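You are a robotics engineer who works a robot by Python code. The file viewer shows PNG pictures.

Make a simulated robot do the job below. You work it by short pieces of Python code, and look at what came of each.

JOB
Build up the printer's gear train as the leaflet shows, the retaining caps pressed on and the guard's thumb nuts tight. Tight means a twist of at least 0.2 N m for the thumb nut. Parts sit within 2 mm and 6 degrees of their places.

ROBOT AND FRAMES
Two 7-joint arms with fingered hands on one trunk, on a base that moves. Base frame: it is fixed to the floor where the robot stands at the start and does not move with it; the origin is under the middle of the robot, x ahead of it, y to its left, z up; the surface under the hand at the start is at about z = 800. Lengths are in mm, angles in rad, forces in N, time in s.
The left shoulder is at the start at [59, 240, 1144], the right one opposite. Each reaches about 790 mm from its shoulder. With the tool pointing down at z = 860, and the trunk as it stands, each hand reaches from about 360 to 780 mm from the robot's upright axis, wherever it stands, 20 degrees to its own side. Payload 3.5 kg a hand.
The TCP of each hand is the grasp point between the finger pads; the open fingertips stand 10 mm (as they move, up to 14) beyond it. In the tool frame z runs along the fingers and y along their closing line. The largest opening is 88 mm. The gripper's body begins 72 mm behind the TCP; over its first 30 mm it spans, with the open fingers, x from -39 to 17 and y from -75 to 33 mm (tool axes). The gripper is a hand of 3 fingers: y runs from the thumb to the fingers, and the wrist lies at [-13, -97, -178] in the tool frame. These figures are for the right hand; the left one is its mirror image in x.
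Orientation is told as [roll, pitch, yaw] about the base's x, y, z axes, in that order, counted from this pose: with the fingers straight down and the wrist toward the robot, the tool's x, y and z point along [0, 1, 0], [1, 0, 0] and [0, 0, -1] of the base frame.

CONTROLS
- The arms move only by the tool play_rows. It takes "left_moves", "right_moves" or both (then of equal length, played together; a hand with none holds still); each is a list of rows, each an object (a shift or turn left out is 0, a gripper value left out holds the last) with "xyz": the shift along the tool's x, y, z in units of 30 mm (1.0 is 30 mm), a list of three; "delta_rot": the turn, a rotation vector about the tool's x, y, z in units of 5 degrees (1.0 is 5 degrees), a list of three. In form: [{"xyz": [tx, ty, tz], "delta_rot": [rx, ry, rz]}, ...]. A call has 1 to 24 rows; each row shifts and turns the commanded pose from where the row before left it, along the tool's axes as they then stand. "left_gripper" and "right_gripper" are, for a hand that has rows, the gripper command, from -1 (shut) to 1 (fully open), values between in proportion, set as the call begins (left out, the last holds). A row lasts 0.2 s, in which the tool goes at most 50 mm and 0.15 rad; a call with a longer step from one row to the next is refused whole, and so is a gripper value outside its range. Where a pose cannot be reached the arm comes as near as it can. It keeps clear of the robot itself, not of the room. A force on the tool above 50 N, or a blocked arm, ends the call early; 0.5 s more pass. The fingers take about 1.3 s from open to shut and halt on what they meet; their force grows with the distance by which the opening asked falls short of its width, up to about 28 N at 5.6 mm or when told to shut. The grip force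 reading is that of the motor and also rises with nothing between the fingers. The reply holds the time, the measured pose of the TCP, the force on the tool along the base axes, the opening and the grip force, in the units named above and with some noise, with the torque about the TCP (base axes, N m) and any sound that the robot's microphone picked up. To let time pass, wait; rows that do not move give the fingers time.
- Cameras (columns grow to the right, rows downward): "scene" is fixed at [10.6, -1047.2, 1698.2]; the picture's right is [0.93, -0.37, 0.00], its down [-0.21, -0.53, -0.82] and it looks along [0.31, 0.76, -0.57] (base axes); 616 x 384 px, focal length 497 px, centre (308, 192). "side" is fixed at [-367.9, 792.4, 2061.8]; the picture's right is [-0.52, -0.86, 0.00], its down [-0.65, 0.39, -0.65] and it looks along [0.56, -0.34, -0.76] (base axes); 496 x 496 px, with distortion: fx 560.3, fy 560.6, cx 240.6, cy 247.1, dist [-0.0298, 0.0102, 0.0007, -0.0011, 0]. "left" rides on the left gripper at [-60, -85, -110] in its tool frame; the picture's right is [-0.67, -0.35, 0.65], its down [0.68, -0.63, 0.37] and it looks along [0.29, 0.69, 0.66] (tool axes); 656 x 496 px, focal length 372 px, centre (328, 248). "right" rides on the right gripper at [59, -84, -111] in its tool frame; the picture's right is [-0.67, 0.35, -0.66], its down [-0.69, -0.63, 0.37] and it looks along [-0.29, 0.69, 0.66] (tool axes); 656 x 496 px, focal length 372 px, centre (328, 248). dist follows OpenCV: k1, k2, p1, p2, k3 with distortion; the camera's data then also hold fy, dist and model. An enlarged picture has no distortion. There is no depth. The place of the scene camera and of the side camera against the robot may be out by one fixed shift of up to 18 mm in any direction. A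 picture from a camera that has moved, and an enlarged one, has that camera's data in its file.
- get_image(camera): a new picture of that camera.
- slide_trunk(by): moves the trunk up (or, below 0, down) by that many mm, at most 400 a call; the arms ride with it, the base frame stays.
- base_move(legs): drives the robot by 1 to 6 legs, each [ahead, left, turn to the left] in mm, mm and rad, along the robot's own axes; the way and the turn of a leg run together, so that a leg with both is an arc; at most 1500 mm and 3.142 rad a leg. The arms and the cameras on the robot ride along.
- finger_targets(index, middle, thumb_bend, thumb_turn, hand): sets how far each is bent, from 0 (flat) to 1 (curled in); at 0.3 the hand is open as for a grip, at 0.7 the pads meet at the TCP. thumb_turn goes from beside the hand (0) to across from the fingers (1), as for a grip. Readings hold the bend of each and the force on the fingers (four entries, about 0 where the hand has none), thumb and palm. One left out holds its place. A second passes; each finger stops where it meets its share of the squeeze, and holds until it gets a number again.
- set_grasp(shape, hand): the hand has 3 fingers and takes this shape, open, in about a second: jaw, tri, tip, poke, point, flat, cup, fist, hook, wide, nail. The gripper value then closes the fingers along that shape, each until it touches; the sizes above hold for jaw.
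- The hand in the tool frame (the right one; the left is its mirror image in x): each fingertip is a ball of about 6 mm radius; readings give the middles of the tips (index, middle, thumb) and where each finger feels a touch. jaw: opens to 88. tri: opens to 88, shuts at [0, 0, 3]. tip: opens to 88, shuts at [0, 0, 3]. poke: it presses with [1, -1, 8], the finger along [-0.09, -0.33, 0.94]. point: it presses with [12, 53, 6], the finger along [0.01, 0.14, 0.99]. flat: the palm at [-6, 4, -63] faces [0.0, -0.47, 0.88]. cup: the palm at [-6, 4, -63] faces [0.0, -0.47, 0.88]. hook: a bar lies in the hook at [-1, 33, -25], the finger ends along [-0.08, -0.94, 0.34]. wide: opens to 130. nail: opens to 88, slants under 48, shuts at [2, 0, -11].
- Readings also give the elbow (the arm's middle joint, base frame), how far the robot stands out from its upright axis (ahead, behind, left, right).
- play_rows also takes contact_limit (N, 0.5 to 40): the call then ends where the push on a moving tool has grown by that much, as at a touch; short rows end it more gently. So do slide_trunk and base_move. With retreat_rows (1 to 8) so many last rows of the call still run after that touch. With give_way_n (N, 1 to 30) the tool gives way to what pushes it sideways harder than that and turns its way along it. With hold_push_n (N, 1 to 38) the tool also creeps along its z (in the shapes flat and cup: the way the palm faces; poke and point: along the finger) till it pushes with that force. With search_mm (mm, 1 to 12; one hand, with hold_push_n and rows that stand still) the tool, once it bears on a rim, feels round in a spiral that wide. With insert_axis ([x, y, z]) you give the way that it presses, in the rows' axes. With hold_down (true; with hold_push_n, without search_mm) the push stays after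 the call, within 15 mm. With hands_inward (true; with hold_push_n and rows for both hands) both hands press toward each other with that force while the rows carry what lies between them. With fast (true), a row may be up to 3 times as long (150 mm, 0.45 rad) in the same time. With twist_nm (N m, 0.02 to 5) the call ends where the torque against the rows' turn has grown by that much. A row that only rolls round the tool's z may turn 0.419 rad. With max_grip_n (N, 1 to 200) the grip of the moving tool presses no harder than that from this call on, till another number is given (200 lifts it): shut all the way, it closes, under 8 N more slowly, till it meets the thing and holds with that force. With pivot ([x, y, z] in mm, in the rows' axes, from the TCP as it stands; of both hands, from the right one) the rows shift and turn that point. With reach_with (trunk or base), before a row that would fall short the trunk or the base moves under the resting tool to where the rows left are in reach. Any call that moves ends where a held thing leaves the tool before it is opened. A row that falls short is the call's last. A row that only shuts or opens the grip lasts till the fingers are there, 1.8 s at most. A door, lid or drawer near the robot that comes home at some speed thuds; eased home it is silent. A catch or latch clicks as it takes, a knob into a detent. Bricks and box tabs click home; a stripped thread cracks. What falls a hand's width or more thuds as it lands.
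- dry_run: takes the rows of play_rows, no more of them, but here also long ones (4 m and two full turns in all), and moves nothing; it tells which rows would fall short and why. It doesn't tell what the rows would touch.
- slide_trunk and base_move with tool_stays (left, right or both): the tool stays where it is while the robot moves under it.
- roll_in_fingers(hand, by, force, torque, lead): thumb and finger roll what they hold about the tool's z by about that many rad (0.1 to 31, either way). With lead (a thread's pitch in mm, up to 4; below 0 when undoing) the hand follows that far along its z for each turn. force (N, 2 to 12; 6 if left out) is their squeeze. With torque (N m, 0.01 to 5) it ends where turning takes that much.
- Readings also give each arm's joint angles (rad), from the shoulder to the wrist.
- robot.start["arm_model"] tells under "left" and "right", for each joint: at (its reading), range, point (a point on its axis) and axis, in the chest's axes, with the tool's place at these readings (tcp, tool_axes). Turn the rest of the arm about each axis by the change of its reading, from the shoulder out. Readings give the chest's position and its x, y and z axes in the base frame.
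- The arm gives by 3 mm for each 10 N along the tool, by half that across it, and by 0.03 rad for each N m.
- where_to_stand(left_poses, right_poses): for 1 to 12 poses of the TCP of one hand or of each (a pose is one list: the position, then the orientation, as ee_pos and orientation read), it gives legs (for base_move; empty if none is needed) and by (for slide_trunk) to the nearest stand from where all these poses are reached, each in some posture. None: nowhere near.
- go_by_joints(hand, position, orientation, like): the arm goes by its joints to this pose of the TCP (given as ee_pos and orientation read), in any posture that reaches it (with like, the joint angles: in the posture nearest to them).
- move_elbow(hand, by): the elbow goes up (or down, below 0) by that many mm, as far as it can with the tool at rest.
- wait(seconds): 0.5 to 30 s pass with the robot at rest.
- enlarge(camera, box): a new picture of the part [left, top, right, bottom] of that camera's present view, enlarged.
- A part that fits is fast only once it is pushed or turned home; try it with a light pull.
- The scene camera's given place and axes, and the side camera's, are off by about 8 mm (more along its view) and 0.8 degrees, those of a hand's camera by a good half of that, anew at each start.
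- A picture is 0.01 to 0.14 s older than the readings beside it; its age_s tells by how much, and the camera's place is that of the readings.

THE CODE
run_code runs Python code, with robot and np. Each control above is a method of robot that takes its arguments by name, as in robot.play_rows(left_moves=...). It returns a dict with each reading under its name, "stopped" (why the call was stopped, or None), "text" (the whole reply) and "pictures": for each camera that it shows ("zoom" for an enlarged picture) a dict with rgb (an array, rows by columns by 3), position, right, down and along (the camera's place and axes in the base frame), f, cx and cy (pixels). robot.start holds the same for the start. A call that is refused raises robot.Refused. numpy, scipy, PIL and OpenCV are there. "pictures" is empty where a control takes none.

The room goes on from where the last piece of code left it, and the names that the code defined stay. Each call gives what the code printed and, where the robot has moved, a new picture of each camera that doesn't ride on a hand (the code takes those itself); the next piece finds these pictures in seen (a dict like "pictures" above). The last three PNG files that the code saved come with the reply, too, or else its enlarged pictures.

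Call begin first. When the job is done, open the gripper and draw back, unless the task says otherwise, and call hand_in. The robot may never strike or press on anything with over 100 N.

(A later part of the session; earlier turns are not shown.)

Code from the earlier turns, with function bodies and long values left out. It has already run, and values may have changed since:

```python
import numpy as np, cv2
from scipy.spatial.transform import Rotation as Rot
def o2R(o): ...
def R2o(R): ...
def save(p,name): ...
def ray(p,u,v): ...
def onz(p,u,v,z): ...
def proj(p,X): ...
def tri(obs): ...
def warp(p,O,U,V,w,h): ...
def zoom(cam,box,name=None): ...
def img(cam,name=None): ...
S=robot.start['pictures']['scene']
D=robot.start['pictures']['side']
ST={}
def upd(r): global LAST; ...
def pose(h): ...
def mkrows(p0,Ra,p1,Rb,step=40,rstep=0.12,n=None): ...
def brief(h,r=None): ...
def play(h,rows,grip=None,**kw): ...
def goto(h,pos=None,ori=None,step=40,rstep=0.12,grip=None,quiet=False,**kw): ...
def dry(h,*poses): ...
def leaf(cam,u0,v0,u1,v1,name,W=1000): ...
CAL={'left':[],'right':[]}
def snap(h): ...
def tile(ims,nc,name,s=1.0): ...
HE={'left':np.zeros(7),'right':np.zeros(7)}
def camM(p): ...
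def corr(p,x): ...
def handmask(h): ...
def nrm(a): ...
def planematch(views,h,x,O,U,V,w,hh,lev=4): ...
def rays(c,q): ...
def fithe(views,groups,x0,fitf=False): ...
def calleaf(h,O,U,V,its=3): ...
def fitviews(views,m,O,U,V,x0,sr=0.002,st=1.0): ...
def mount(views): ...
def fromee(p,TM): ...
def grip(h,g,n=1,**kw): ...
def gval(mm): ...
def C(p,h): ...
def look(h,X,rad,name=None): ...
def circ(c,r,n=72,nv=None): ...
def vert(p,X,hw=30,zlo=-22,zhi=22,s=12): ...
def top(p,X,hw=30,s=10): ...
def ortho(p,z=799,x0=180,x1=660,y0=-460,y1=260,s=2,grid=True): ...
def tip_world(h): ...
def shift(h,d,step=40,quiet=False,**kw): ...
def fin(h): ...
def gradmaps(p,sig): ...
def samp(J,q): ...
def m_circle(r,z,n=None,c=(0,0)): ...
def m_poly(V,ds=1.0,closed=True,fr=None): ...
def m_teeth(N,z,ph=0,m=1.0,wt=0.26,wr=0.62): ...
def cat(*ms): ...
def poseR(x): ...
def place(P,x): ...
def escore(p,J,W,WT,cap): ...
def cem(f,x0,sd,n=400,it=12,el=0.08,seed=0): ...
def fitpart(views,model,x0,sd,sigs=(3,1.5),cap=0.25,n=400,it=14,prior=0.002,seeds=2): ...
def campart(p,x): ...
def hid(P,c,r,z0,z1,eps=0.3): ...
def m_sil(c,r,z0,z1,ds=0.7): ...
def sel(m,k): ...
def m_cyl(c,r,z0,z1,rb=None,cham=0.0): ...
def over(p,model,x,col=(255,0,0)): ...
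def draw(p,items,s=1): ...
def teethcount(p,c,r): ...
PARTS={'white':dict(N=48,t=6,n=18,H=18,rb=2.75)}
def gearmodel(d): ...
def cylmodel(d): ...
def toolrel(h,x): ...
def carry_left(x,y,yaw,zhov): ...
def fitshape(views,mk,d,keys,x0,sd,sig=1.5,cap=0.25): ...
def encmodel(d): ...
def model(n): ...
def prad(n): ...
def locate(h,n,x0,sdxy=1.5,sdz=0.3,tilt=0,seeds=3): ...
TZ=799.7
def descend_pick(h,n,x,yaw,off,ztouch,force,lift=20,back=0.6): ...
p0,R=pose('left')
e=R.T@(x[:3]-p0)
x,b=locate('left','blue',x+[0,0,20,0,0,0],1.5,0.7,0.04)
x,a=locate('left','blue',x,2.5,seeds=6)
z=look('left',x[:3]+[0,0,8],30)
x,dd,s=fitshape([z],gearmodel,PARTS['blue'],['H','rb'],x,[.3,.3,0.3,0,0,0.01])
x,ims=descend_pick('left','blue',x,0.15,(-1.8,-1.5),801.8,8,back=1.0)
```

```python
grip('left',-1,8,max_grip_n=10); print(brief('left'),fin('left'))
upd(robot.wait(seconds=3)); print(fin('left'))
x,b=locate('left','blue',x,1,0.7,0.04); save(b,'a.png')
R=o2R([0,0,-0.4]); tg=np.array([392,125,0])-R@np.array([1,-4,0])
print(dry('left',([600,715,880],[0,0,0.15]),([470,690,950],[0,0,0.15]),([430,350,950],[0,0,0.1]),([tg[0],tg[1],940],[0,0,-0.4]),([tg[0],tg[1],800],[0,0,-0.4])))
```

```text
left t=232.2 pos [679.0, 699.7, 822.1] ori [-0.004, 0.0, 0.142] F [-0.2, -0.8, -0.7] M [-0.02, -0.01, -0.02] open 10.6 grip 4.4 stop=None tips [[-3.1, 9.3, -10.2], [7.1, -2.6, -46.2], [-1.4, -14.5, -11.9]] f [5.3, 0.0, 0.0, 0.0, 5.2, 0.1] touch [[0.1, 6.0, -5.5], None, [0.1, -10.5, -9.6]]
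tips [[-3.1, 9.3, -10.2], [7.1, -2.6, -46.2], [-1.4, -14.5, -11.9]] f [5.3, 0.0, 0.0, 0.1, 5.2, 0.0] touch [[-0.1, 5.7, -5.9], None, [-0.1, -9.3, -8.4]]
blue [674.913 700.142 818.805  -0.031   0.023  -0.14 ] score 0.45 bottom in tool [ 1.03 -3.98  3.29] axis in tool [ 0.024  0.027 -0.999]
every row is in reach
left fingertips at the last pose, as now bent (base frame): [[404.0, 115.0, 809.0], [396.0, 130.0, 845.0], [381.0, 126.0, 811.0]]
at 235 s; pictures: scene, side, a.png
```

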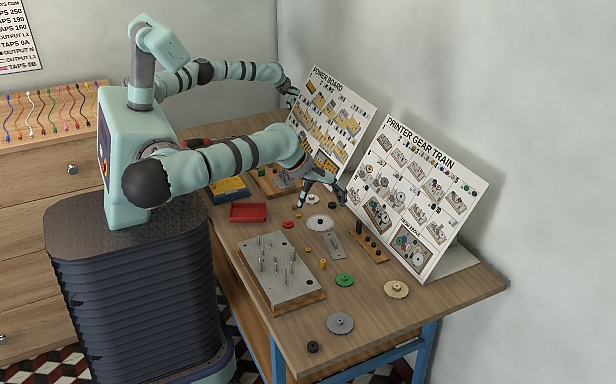

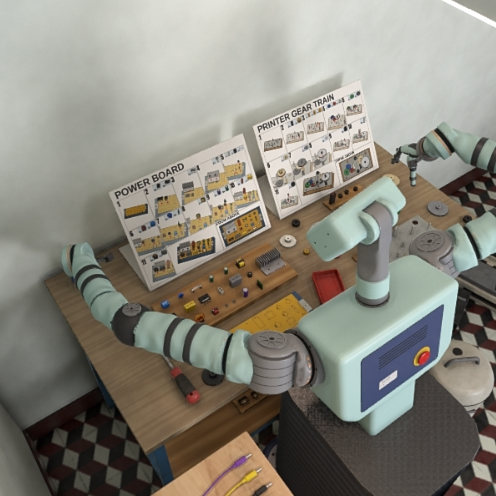

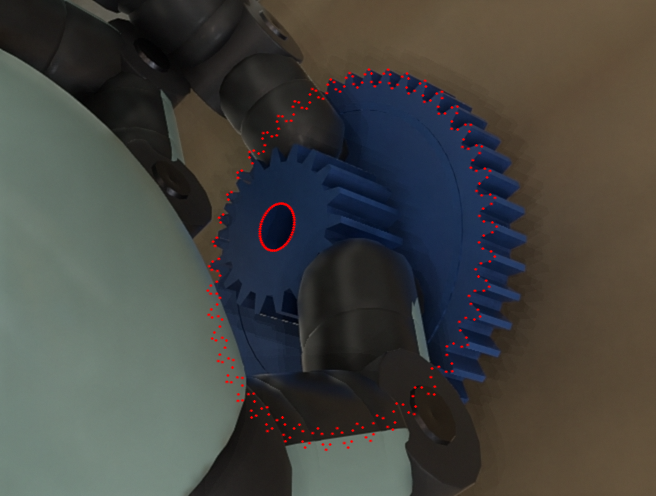

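```python
goto('left',[660,705,865],[0,0,0.15],quiet=True); goto('left',[470,700,930],[0,0,0.2],step=30)
r=upd(robot.slide_trunk(by=70,tool_stays='both')); print(r['stopped'],fin('left'))
t=dry('left',([430,350,950],[0,0,0.1]),([tg[0],tg[1],940],[0,0,-0.4]),([tg[0],tg[1],800],[0,0,-0.4])); print(t)
if 'every' in t and carry_left(tg[0],tg[1],-0.4,840):
    z2=look('left',pose('left')[0]-[0,0,20],90,'a.png')
```

```text
left t=238.1 pos [471.1, 697.0, 927.8] ori [-0.005, 0.0, 0.194] F [0.0, -0.2, -0.4] M [0.01, 0.01, 0.01] open 9.6 grip 4.8 stop=None
None tips [[-3.0, 9.3, -10.5], [7.7, -1.9, -48.2], [-1.7, -14.8, -10.1]] f [4.3, 0.1, 0.0, 0.1, 4.0, 0.0] touch [[0.7, 6.4, -5.7], None, [-0.1, -10.2, -9.1]]
every row is in reach
left fingertips at the last pose, as now bent (base frame): [[402.0, 116.0, 809.0], [396.0, 131.0, 846.0], [380.0, 127.0, 810.0]]
left t=244.6 pos [400.5, 160.6, 940.0] ori [0.003, -0.004, -0.317] F [0.0, -0.1, 0.1] M [-0.03, 0.02, 0.0] open 0.0 grip 2.2 stop=stopped in row 6 (left hand): the held thing left the tool; the commanded pose is now the measured one
at 245 s; pictures: scene, side
```

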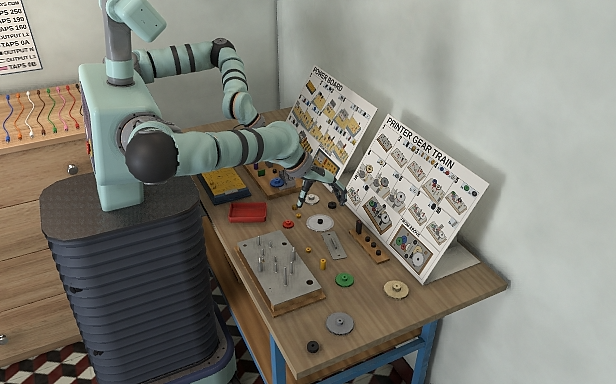

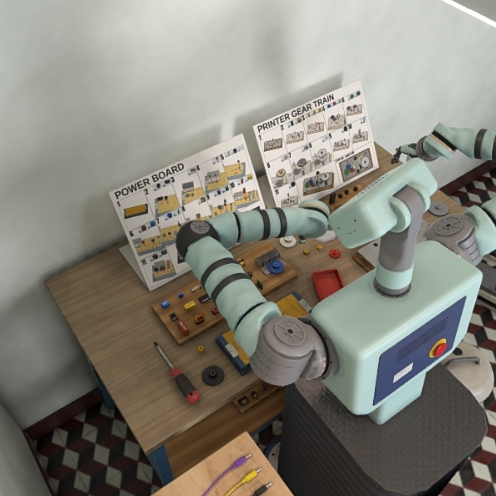

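```python
print(LAST.get('sound'),LAST['text'][-400:])
grip('left',gval(32),2)
Xb=onz(D,276,266,830); print(Xb)
p=zoom('side',[235,225,315,305],'a.png')
goto('left',[370,250,950],[0,0,0.0])
p=C(snap('left'),'left'); save(p,'b.png')
save(ortho(p,820,330,560,150,400,4,False),'c.png')
```

```text
None 's z of: [2.793, -0.873]
trunk travel left (down, up): [-225.0, 230.0]
robot x, y, heading: [-21.2, 233.4, 0.061]
stands out: [457.0, 255.0, 308.0, 583.0]
chest position: [-7.8, 232.5, 1148.9]
chest axes: [[0.9877, 0.0638, -0.1428], [-0.0644, 0.9979, 0.0001], [0.1425, 0.0091, 0.9898]]
heard: thud
stopped in row 6 (left hand): the held thing left the tool; the commanded pose is now the measured one
[420.19598874 199.97459215 830.        ]
left t=247.5 pos [370.3, 252.3, 953.6] ori [-0.001, 0.001, -0.006] F [0.3, 0.4, -0.6] M [0.0, 0.01, 0.0] open 31.4 grip 0.0 stop=None
at 248 s; pictures: scene, side, a.png, b.png, c.png
```

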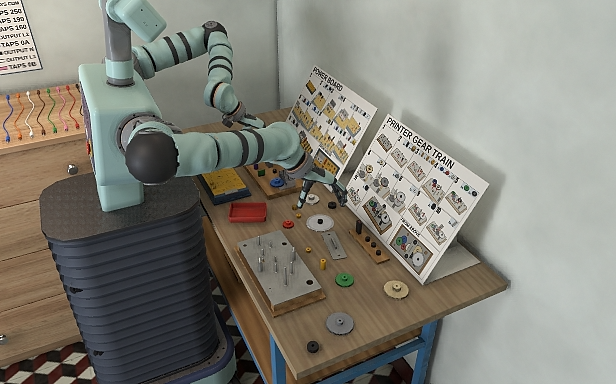

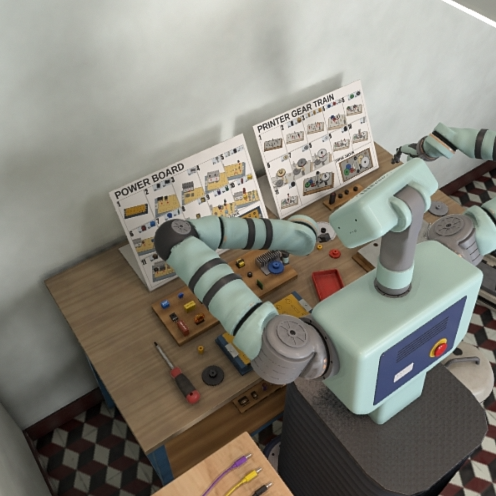

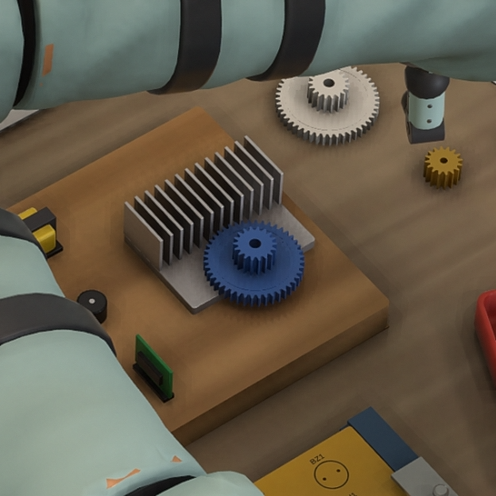

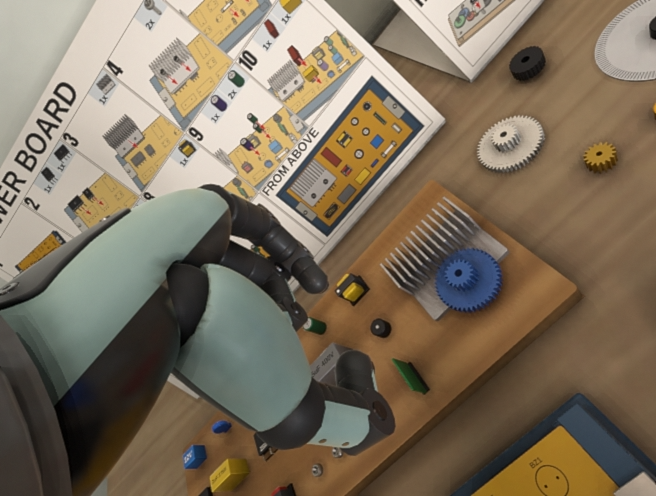

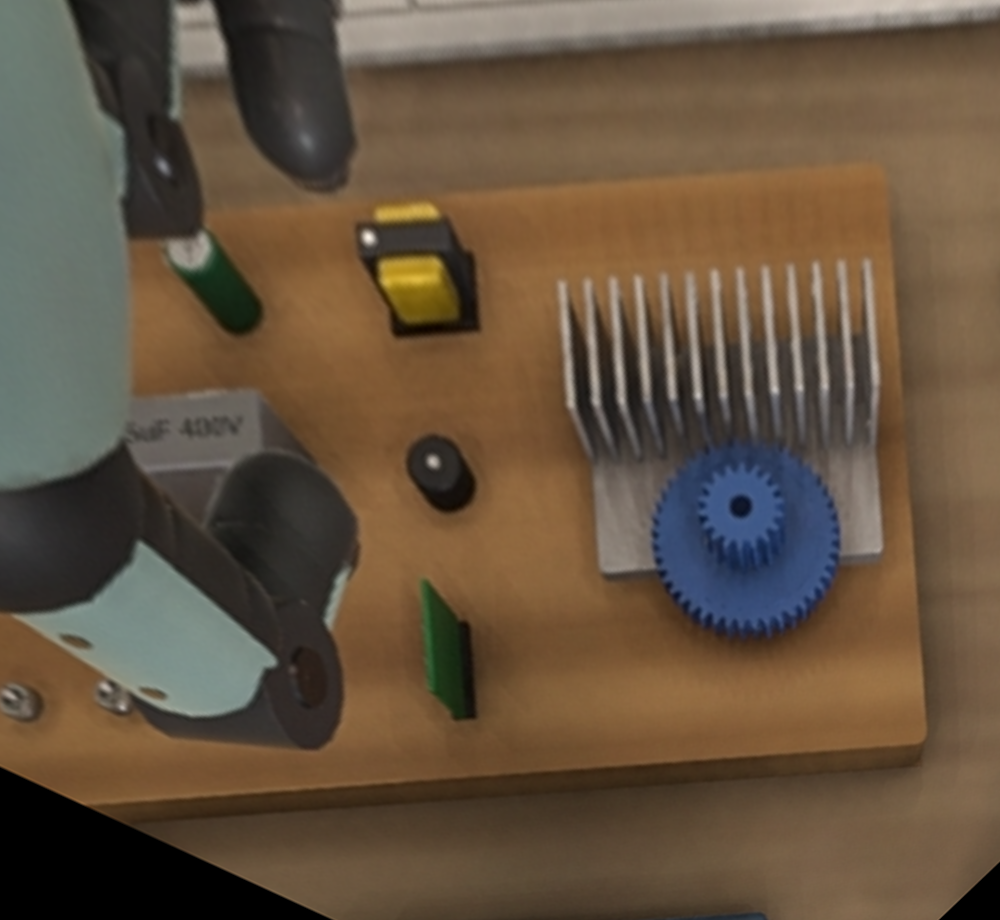

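```python
Xb,e=tri([(p,457.5,271.5),(C(img('left'),'left'),457.5,271.5)]) if False else (onz(p,457.5,271.5,840),0); print(Xb)
z=look('left',Xb,35)
c0=onz(z,*proj(z,Xb),840)
best=[]
for zz in (816,819,822,825):
    c=onz(z,*proj(z,Xb),zz+17)
    x,s=fitpart([z],model('blue'),[c[0],c[1],zz,0,0,0],[1,1,1.5,0.02,0.02,0.05],sigs=(3,1.5),it=10); print(x.round(3),s); best.append((s,x))
x=max(best,key=lambda t:t[0])[1]; save(over(z,model('blue'),x),'a.png')
for yaw in(-1.5,-1.2,-1.0,1.5): print(yaw,dry('left',([x[0],x[1],900],[0,0,yaw]),([x[0],x[1],822],[0,0,yaw]),([x[0],x[1],870],[0,0,yaw]),([392,125,870],[0,0,yaw]),([392,125,800],[0,0,yaw])).split('\n')[0][:200])
print(ST['left_joint angles'])
```

```text
[422.65541523 212.74316581 840.        ]
[422.241 213.081 821.642   0.002  -0.01   -0.044] 0.7237407148717309
[421.956 213.025 822.126   0.     -0.008  -0.045] 0.7733901111539672
[421.703 212.985 822.551   0.     -0.006  -0.045] 0.7988369186020711
[421.463 212.935 822.971  -0.001  -0.005  -0.044] 0.8000334302865978
-1.5 every row is in reach
-1.2 every row is in reach
-1.0 every row is in reach
1.5 left hand would fall short: row 3, 4, 5, 6, 7, 8, 9, 10, 11 (row 3: the arm would meet the robot's body; short by 19.0 mm and 0.332 rad; no clear posture reaches the last pose from here; it does with 
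[1.827, 0.632, -1.548, 2.217, 1.555, -1.824, 2.56]
at 248 s; pictures: scene, side, a.png
```

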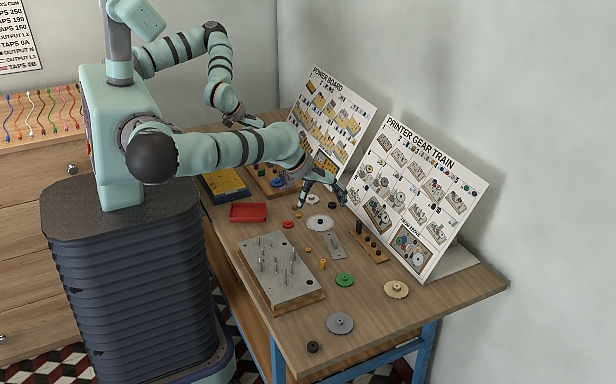

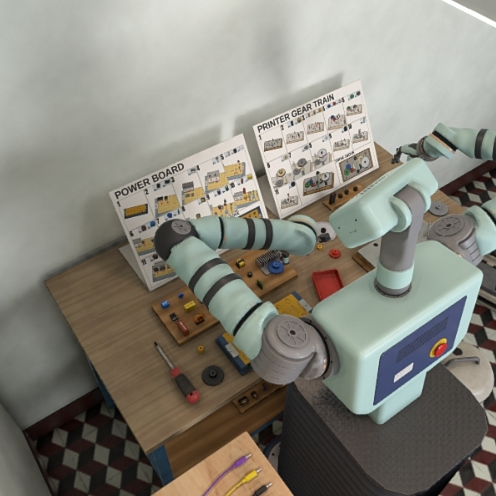

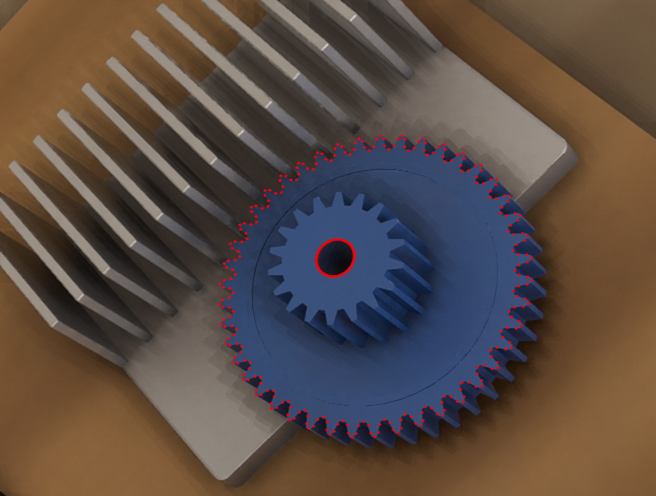

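```python
h5=r'''
def ptool(p,h):
    "tool pose that agrees with a calibrated picture"
    T,M=TMC[h]; R=camM(p)@M.T; return np.array(p['position'])-R@T,R
def setmount():
    global TMC; TMC={}
    for h in('left','right'):
        T,M=mount(CAL[h]); x=HE[h]; TMC[h]=(T+M@x[3:6],M@Rot.from_rotvec(x[:3]).as_matrix())
def tshift(h,d,step=10,n=None,**kw):
    "shift by d (base axes) without turning"
    p0,R=pose(h); rows=mkrows(p0,R,p0+np.asarray(d,float),R,step,n=n)
    for i in range(0,len(rows),24):
        r=play(h,rows[i:i+24],**kw)
        if r['stopped']: break
    return r
def locate(h,n,x0,sdxy=1.5,sdz=0.7,tilt=0,seeds=3,pr=True):
    global REL,AX,ZL
    x0=np.array(x0,float); x0=np.r_[x0,np.zeros(6-len(x0))]; d=PARTS[n]
    z=look(h,x0[:3]+[0,0,d['H']*0.45],max(prad(n)+7,18)); ZL=z
    x,s=fitpart([z],model(n),x0,[sdxy,sdxy,sdz,tilt,tilt,(2.0/d['N'] if 'N' in d else 0)],seeds=seeds,sigs=(4,2,1.2),it=10)
    p,R=ptool(z,h); REL=R.T@(x[:3]-p); AX=R.T@poseR(x)[0][:,2]
    if pr: print(n,x.round(2),'score %.2f'%s,'in tool',REL.round(2),AX[:2].round(3))
    return x,over(z,model(n),x)
NAILX={'left':-2.2,'right':2.2}
def pick(h,n,x,yaw,force=8,lift=15,gap=0.7,off=None,zrel=None,tipz=-4.4):
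    "nail pick; zrel: wanted tool z of the part's bottom"
    d=PARTS[n]; off=off or (NAILX[h],-1.5); zrel=(tipz+d.get('t',0)+gap) if zrel is None else zrel
    hub=d['H']-(zrel-tipz); R=o2R([0,0,yaw]); ims=[]
    tg=x[:3]-R@np.array([off[0],off[1],zrel+hub+5])
    goto(h,tg,[0,0,yaw],step=15,quiet=True)
    x,a=locate(h,n,x,2)
    for up in (3.0,1.5,0.0,0.0,0.0):
        e=REL-[off[0],off[1],zrel+up]
        if up==0 and abs(e[0])<0.45 and abs(e[1])<0.8 and abs(e[2])<0.5: break
        r=tshift(h,pose(h)[1]@e,step=4,contact_limit=3)
        if r['stopped']:
            print('touch',brief(h),fin(h)); tshift(h,[0,0,2.5]); x,a=locate(h,n,x,1); return None,[a]
        x,a=locate(h,n,x,1,seeds=2)
    ims.append(a)
    if abs(REL[0]-off[0])>0.9: print('NOT CENTRED'); return None,ims
    grip(h,-1,8,max_grip_n=force); print(brief(h),fin(h))
    z0=pose(h)[0]; tshift(h,[0,0,lift],step=5); print(fin(h))
    x=x.copy(); x[:3]+=pose(h)[0]-z0
    x,a=locate(h,n,x,1.5,0.7,0.04); ims.append(a)
    return x,ims
'''
open('h5.py','w').write(h5); exec(h5); setmount(); print(TMC)
xb=x.copy()
goto('left',[421,215,930],[0,0,-1.5]); goto('left',[421,215,875],[0,0,-1.5],quiet=True)
x,a=locate('left','blue',xb,2)
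x,ims=pick('left','blue',x,-1.5)
tile(ims,2,'a.png')
```

```text
{'left': (array([ -60.00771262,  -82.70373078, -117.01584583]), array([[-0.67625226,  0.68143221,  0.27988037],
       [-0.3466838 , -0.62961197,  0.69526909],
       [ 0.64999478,  0.3731473 ,  0.66201803]])), 'right': (array([  56.30845725,  -89.6930568 , -108.07735047]), array([[-0.67268284, -0.6859305 , -0.2774836 ],
       [ 0.34491257, -0.62245897,  0.70255259],
       [-0.65462441,  0.37688749,  0.65530352]]))}
left t=251.0 pos [422.1, 213.0, 928.2] ori [0.0, -0.009, -1.495] F [-0.9, 0.2, 1.0] M [0.01, -0.01, -0.01] open 31.4 grip 0.0 stop=None
blue [422.28 213.9  822.9   -0.    -0.    -0.04] score 0.69 in tool [ 2.99 -1.05 50.32] [-0.006 -0.009]
blue [422.27 215.62 822.49  -0.    -0.    -0.04] score 0.65 in tool [-4.27 -2.93 19.11] [-0.006  0.002]
blue [421.97 214.64 823.4   -0.    -0.    -0.04] score 0.63 in tool [-2.26 -1.01  5.52] [-0.006  0.002]
blue [422.8  214.21 823.21  -0.    -0.    -0.04] score 0.63 in tool [-2.36 -1.37  3.75] [-0.008  0.004]
blue [422.43 216.15 823.36  -0.    -0.    -0.04] score 0.57 in tool [-2.4  -1.77  2.17] [-0.005  0.003]
left t=257.9 pos [422.9, 214.1, 825.6] ori [-0.001, -0.004, -1.492] F [0.2, 0.0, 0.6] M [-0.01, -0.01, 0.0] open 11.5 grip 3.4 stop=None tips [[-3.0, 10.7, -10.3], [7.6, -3.0, -46.3], [-1.5, -14.2, -11.7]] f [3.9, 0.0, 0.0, 0.1, 4.1, 0.1] touch [[-0.8, 7.7, -9.3], None, [-1.8, -10.1, -10.6]]
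tips [[-2.3, 11.0, -10.1], [7.6, -3.0, -46.3], [-1.4, -14.5, -11.9]] f [4.1, 0.0, 0.1, 0.0, 4.2, 0.0] touch [[-0.7, 7.3, -8.5], None, [-2.2, -10.2, -11.0]]
blue [421.84 217.55 838.87   0.04   0.01  -0.11] score 0.45 in tool [-2.36 -3.36  1.89] [0.006 0.05 ]
at 259 s; pictures: scene, side, a.png
```

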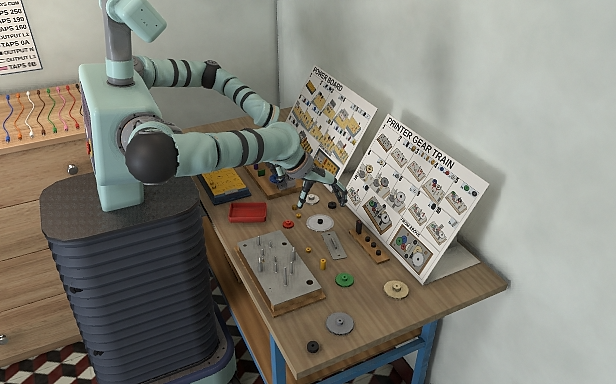

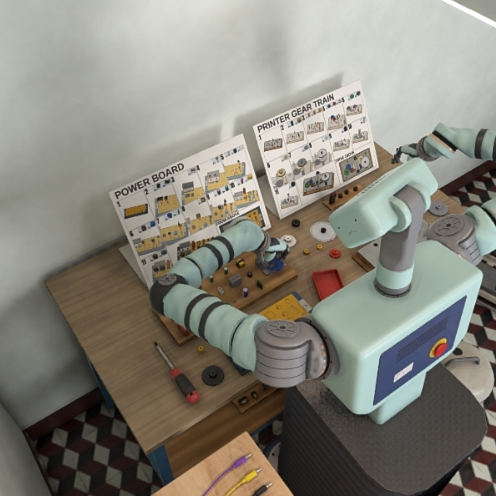

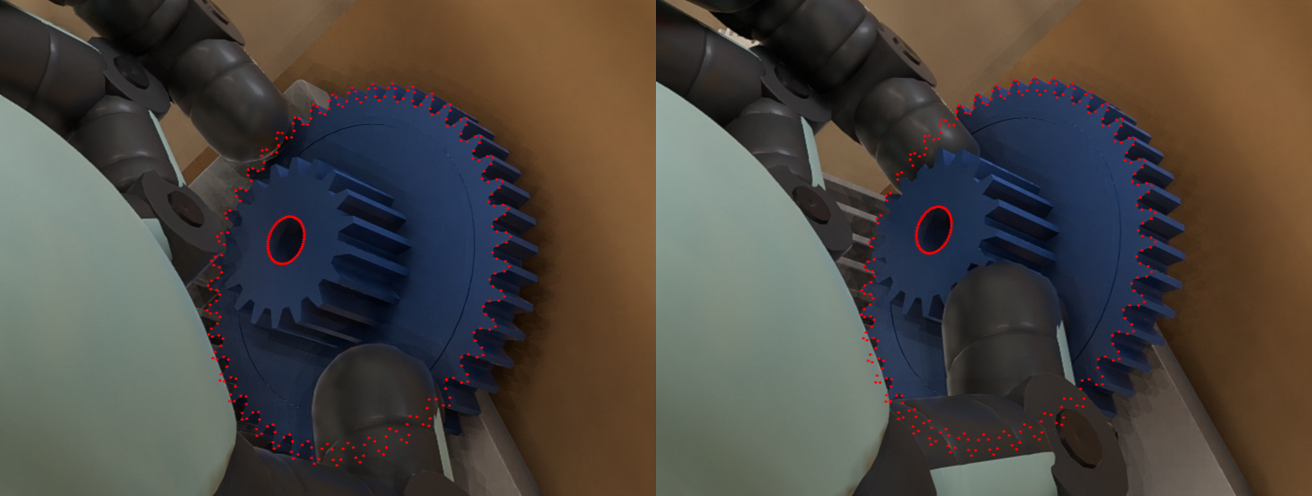

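```python
def setdown(h,zexp,openmm,up=40):
    z=pose(h)[0][2]
    if z>zexp+7: tshift(h,[0,0,zexp+7-z],step=10)
    r=tshift(h,[0,0,-14],step=1.5,contact_limit=2); print(brief(h)[:150])
    if not r['stopped']: print('NO TOUCH'); return False
    grip(h,gval(openmm),3); tshift(h,[0,0,up],step=8); return True
R=o2R([0,0,-1.5]); tg=np.array([392,125,0])-R@np.array([-2.3,-3.3,0])
goto('left',[tg[0]+10,170,845],None,step=20,quiet=True); goto('left',[tg[0],tg[1],845],None,step=20); print(fin('left'))
setdown('left',802,31)
x,a=locate('left','blue',[392,125,800,0,0,0],2,seeds=5); XS={'blue':x}
z=look('left',[440,215,830],60)
tile([a,C(img('left'),'left')],2,'a.png')
```

```text
left t=261.1 pos [394.0, 121.5, 844.3] ori [-0.001, -0.002, -1.492] F [-0.3, 0.5, -0.1] M [0.02, 0.02, -0.01] open 11.0 grip 4.8 stop=None
tips [[-2.6, 10.2, -10.1], [7.6, -3.0, -46.3], [-1.4, -14.5, -11.9]] f [4.7, 0.0, 0.1, 0.0, 4.8, 0.0] touch [[-0.9, 7.6, -8.8], None, [-1.2, -9.9, -10.9]]
left t=264.5 pos [393.9, 120.7, 801.6] ori [-0.001, -0.004, -1.492] F [-0.2, -0.2, 0.8] M [0.0, 0.01, -0.03] open 11.7 grip 4.3 stop=stopped in row 8 
blue [392.83 125.68 799.69   0.     0.     0.04] score 0.75 in tool [-1.62 -5.1  40.43] [-0.001  0.005]
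at 268 s; pictures: scene, side, a.png
```

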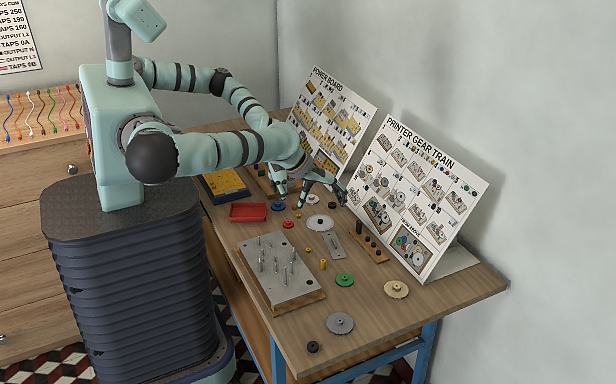

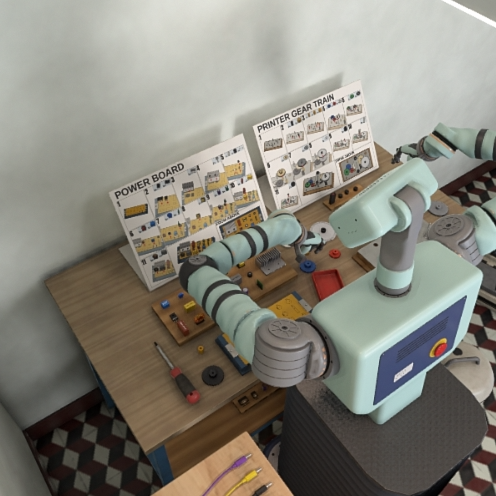

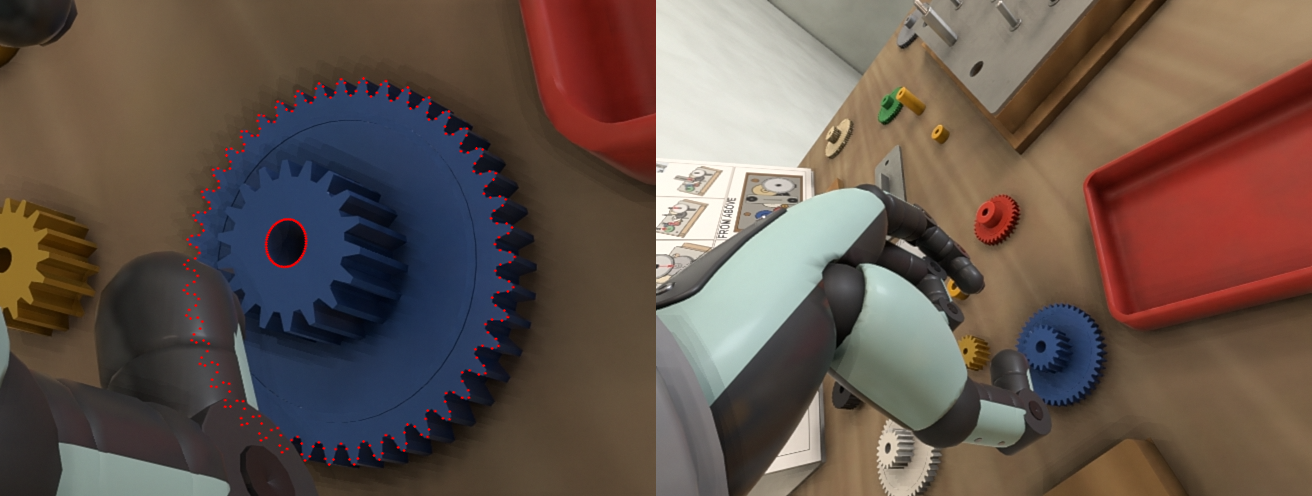

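```python
goto('left',[394,125,950],None,quiet=True); goto('left',[430,380,960],[0,0,-0.3],quiet=True)
r=upd(robot.base_move(legs=[[-40,0,0],[0,-180,0]],contact_limit=15)); print(r['stopped'],r['robot x, y, heading'],brief('left'),brief('right'))
for yaw in(0.3,0.6,0.9):
    print(yaw,dry('left',([300,480,940],[0,0,yaw]),([232,525,860],[0,0,yaw]),([232,525,800],[0,0,yaw])).split('\n')[0][:200])
```

```text
None [-52.3, 52.5, 0.064] left t=276.5 pos [401.8, 199.5, 964.6] ori [0.007, -0.002, -0.311] F [0.5, 0.1, -0.4] M [0.01, -0.01, -0.02] open 31.8 grip 0.0 stop=None right t=276.5 pos [369.6, -363.7, 1018.5] ori [0.007, 0.005, -0.198] F [0.5, 0.0, 0.1] M [0.0, 0.01, 0.03] open 87.6 grip 0.0 stop=None
0.3 every row is in reach
0.6 every row is in reach
0.9 every row is in reach
at 277 s; pictures: scene, side
```

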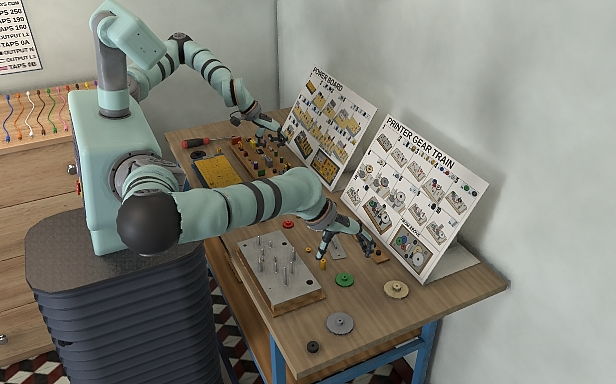

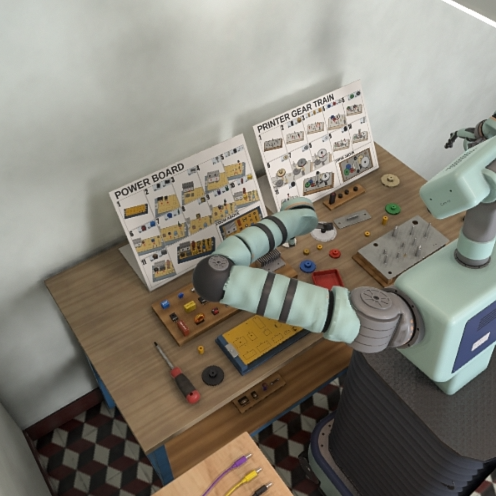

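```python
goto('left',[300,480,940],[0,0,0.6],quiet=True); goto('left',[235,520,870],[0,0,0.6]); print(ST['left_elbow'])
p=C(snap('left'),'left'); save(p,'a.png')
zd=look('left',[230,524,806],40); zs=look('left',[308,513,808],22)
tile([top(zd,[230,524,806],40,8),vert(zs,[308,513,808],20,-20,20,16)],2,'b.png')
```

```text
left t=280.5 pos [233.3, 520.4, 870.5] ori [0.001, -0.001, 0.602] F [-0.1, 0.2, 0.3] M [-0.02, 0.02, 0.01] open 31.8 grip 0.1 stop=None
[-33.3, 576.3, 1253.3]
at 281 s; pictures: scene, side, a.png, b.png
```

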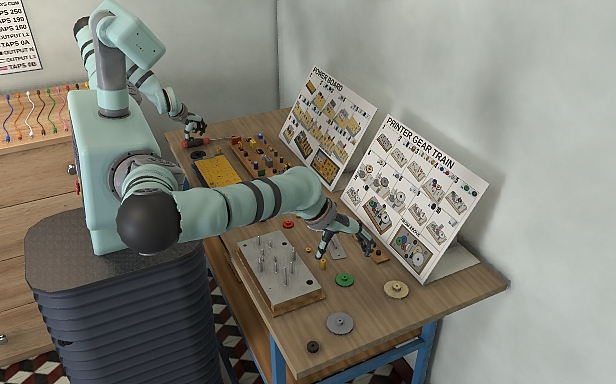

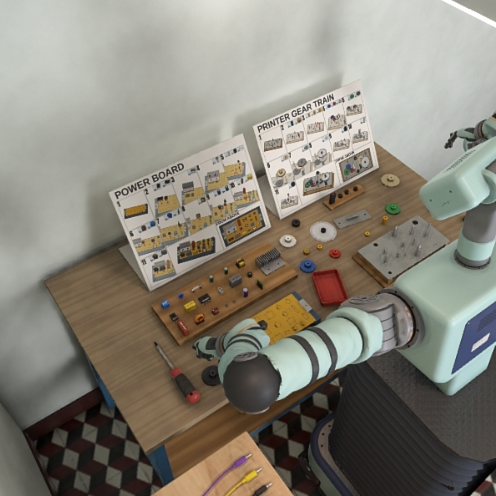

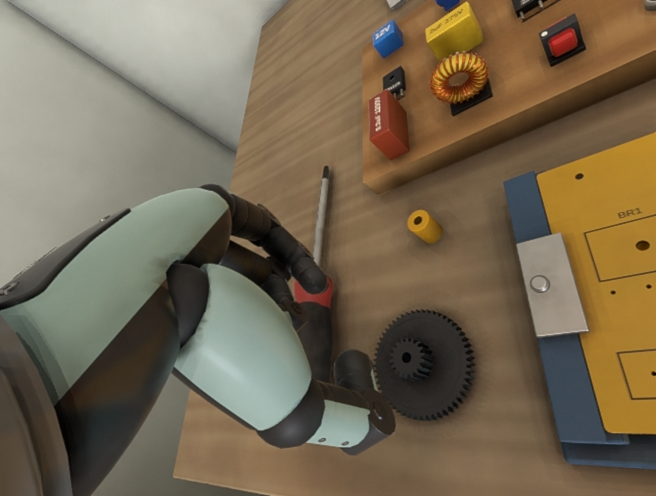

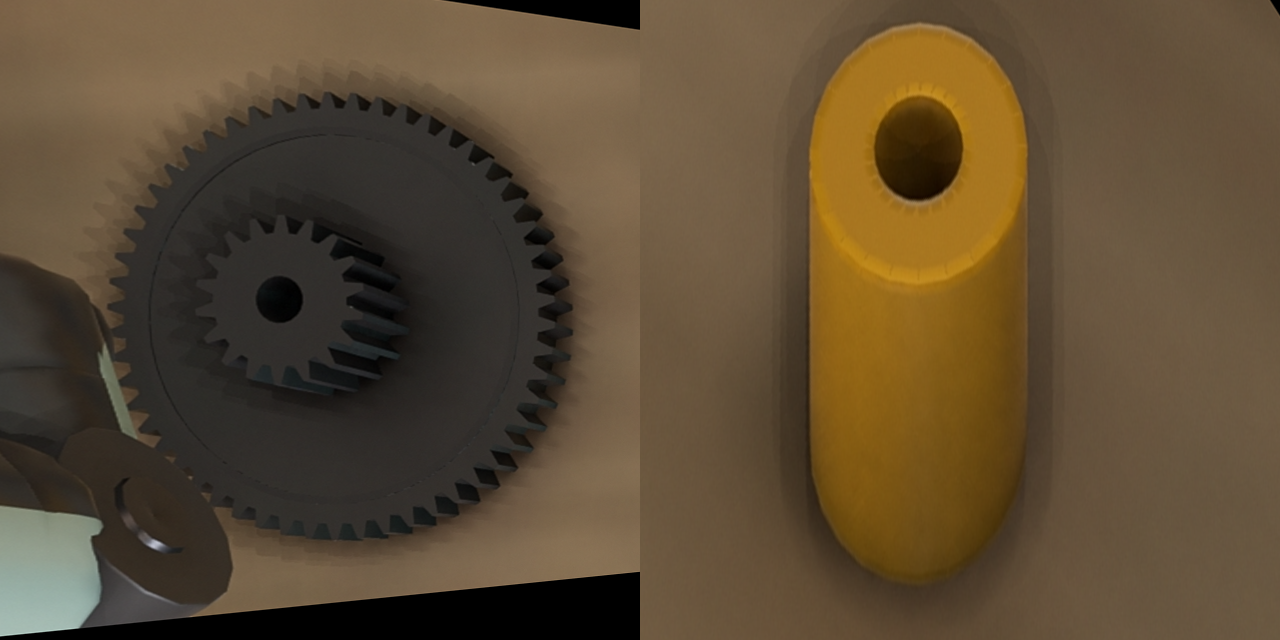

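```python
print(teethcount(zd,[230.5,522.3,806],27))
c=onz(zs,*proj(zs,[308,514.5,818.5]),818.5)
PARTS['spM']=dict(r=7,H=18,rb=2.8,cham=0.2); PARTS['spS']=dict(r=7,H=8.5,rb=2.8,cham=0.2)
x,s=fitpart([zs],model('spM'),[309,515,799.7,0,0,0],[2,2,0.1,0,0,0],sigs=(5,2))
xm,dd,s=fitshape([zs],cylmodel,PARTS['spM'],['r','H','rb'],x,[.5,.5,0,0,0,0]); print(xm,dd,s)
PARTS['dark']=dict(N=54,t=6,n=18,H=17,rb=2.75); PARTS['white']['H']=17
x,a=locate('left','dark',[230.5,522.3,TZ],seeds=4)
x_,dd,s=fitshape([ZL],gearmodel,PARTS['dark'],['H'],x,[.3,.3,0.3,0,0,0.01]); print(x_,dd,s)
x,ims=pick('left','dark',x,0.6)
tile(ims,2,'a.png')
```

```text
(np.int64(53), np.float64(0.04820269458698777))
[307.19119485 515.76010585 799.60110284   0.           0.           0.        ] {'r': 6.82, 'H': 18.02, 'rb': 2.73, 'cham': 0.2} 0.7781963500239891
dark [230.49 522.52 800.25   0.     0.     0.02] score 0.68 in tool [ 3.1  -1.11 69.86] [ 0.002 -0.001]
[230.49351109 522.55549998 800.17556833   0.           0.           0.01765293] {'N': 54.0, 't': 6.0, 'n': 18.0, 'H': 17.08, 'rb': 2.75} 0.6796792202765646
dark [230.06 522.77 799.63   0.     0.     0.02] score 0.60 in tool [-0.85 -3.62 17.43] [ 0.002 -0.003]
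dark [229.76 522.46 800.24   0.     0.     0.02] score 0.58 in tool [-2.71 -0.6   7.73] [ 0.001 -0.002]
dark [231.41 521.73 800.34   0.     0.     0.02] score 0.47 in tool [-2.12 -1.34  2.84] [0.002 0.   ]
dark [230.68 522.42 799.09   0.     0.     0.02] score 0.45 in tool [-1.79 -1.91  2.43] [0.002 0.002]
left t=287.4 pos [231.5, 524.6, 803.3] ori [0.003, 0.001, 0.603] F [0.1, 0.1, -0.1] M [0.02, -0.04, 0.0] open 11.3 grip 7.7 stop=None tips [[-1.8, 10.1, -10.3], [6.2, -1.6, -49.1], [-2.2, -13.8, -12.0]] f [7.0, 0.0, 0.0, 0.0, 6.9, 0.0] touch [[-0.7, 5.7, -6.7], None, [-1.9, -9.2, -11.2]]
tips [[-1.8, 10.1, -10.3], [6.2, -1.6, -49.1], [-2.2, -13.8, -12.0]] f [6.8, 0.0, 0.1, 0.1, 6.9, 0.0] touch [[0.2, 6.0, -7.7], None, [-2.9, -10.1, -9.7]]
dark [229.69 521.13 813.86  -0.03   0.03  -0.  ] score 0.49 in tool [-2.33 -3.52  2.61] [0.011 0.041]
at 288 s; pictures: scene, side, a.png
```

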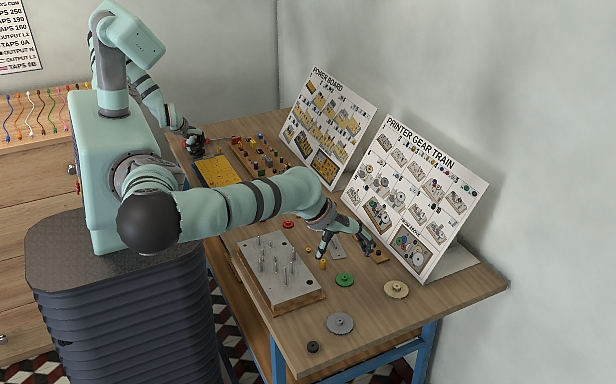

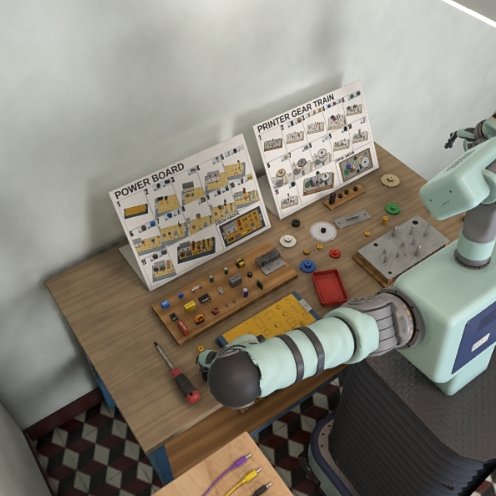

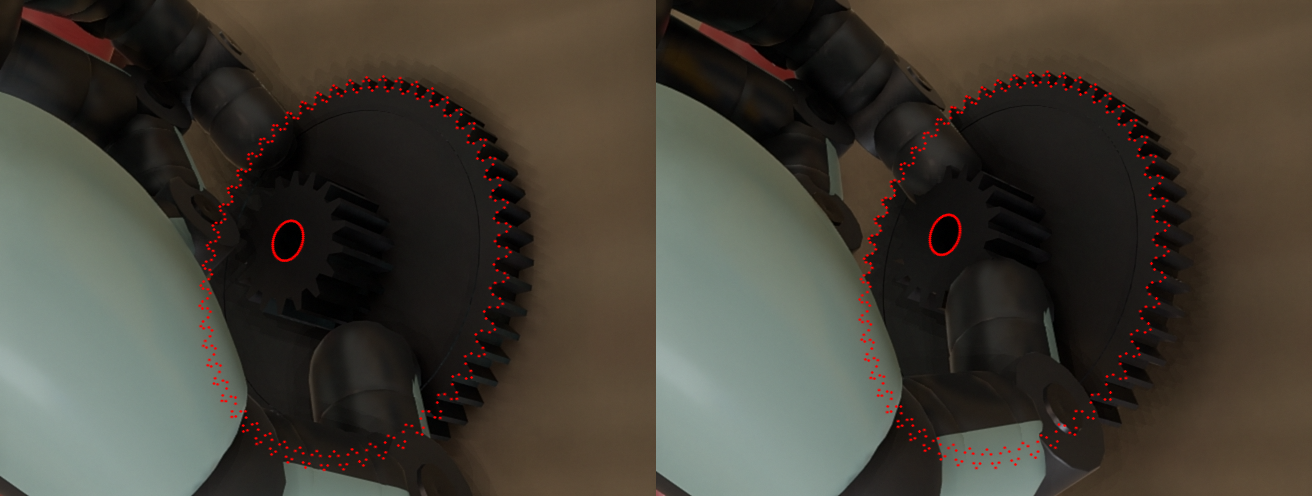

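```python
R=o2R([0,0,-0.9]); tg=np.array([403,-40,0])-R@np.array([-2.3,-3.5,0])
path=[([240,515,870],[0,0,0.6]),([320,300,875],[0,0,0.0]),([380,110,875],[0,0,-0.6]),([tg[0],tg[1],860],[0,0,-0.9])]
t=dry('left',*path,([tg[0],tg[1],800],[0,0,-0.9])); print(t)
if 'every' in t:
    for P in path:
        r=goto('left',*P,step=25,rstep=0.08,quiet=True); print(fin('left'))
        if r['stopped']: break
    else:
        x,a=locate('left','dark',[403,-40,857.5,0,0,0],2,1,0.04,seeds=4)
        setdown('left',802.3,31)
        x,b=locate('left','dark',[403,-40,800,0,0,0],2,seeds=5); XS['dark']=x
        tile([a,b],2,'a.png')
```

```text
every row is in reach
left fingertips at the last pose, as now bent (base frame): [[409.0, -50.0, 813.0], [408.0, -35.0, 852.0], [394.0, -31.0, 815.0]]
tips [[-1.8, 10.1, -10.3], [6.2, -1.6, -49.1], [-2.2, -13.8, -12.0]] f [6.6, 0.0, 0.0, 0.0, 6.6, 0.0] touch [[-0.4, 6.5, -7.8], None, [-1.4, -10.3, -9.9]]
left t=291.8 pos [282.1, 407.4, 878.5] ori [0.003, 0.001, 0.279] F [-1.3, 0.8, 0.2] M [0.02, 0.0, 0.03] open 10.8 grip 8.7 stop=stopped in row 7 (left hand): the arm was blocked (forearm on something outside); the commanded pose is now the measured one
tips [[-1.8, 10.1, -10.3], [6.2, -1.6, -49.1], [-2.2, -13.8, -12.0]] f [6.3, 0.0, 0.0, 0.1, 6.2, 0.1] touch [[-2.4, 5.7, -10.1], None, [-1.6, -9.9, -10.4]]
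at 292 s; hardest press of base, trunk or arm so far: 74 N; pictures: scene, side
```

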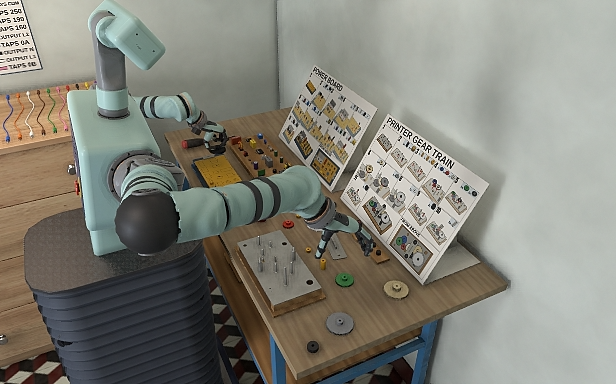

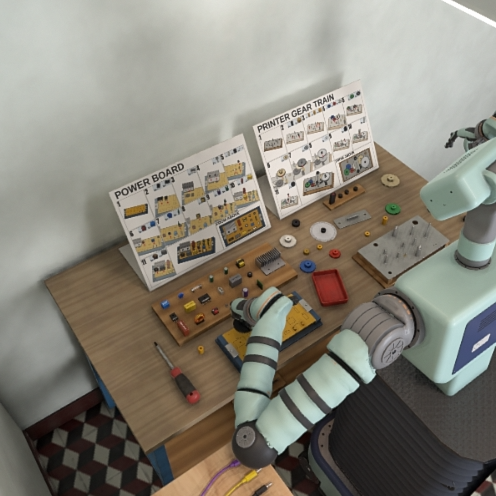

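```python
print(ST['left_elbow'],ST['left_joint angles'],ST['left joints allow a turn about the tool\'s z of'] if 'left joints allow a turn about the tool\'s z of' in ST else '')
r=upd(robot.move_elbow(hand='left',by=200)); print(r['stopped'],brief('left'),fin('left'),ST['left_elbow'],ST['left_joint angles'])
z=zoom('side',[150,400,310,496],'a.png'); z=zoom('scene',[0,60,130,160],'b.png')
tile([cv2.resize(np.asarray(S['rgb'])[60:160,0:130],None,fx=4,fy=4),cv2.resize(np.asarray(img('scene')['rgb'])[60:160,0:130],None,fx=4,fy=4),cv2.resize(np.asarray(D['rgb'])[396:496,170:300],None,fx=4,fy=4),cv2.resize(np.asarray(img('side')['rgb'])[396:496,170:300],None,fx=4,fy=4)],2,'c.png')
```

```text
[-36.3, 570.1, 1015.2] [-0.072, 1.147, -0.023, 2.508, 1.094, -1.714, 1.559] [5.411, 0.0]
None left t=293.5 pos [283.0, 405.6, 878.0] ori [0.005, -0.001, 0.279] F [-0.1, -0.5, -0.2] M [0.01, -0.02, -0.04] open 10.7 grip 8.1 stop=None tips [[-1.8, 10.1, -10.3], [6.2, -1.6, -49.1], [-2.2, -13.8, -12.0]] f [6.1, 0.0, 0.1, 0.0, 6.2, 0.0] touch [[-2.4, 6.9, -10.8], None, [-2.1, -9.9, -11.3]] [-17.0, 592.0, 1089.6] [-0.021, 1.422, -0.171, 2.517, 1.035, -1.517, 1.728]
at 293 s; hardest press of base, trunk or arm so far: 74 N; pictures: scene, side, a.png, b.png, c.png
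```

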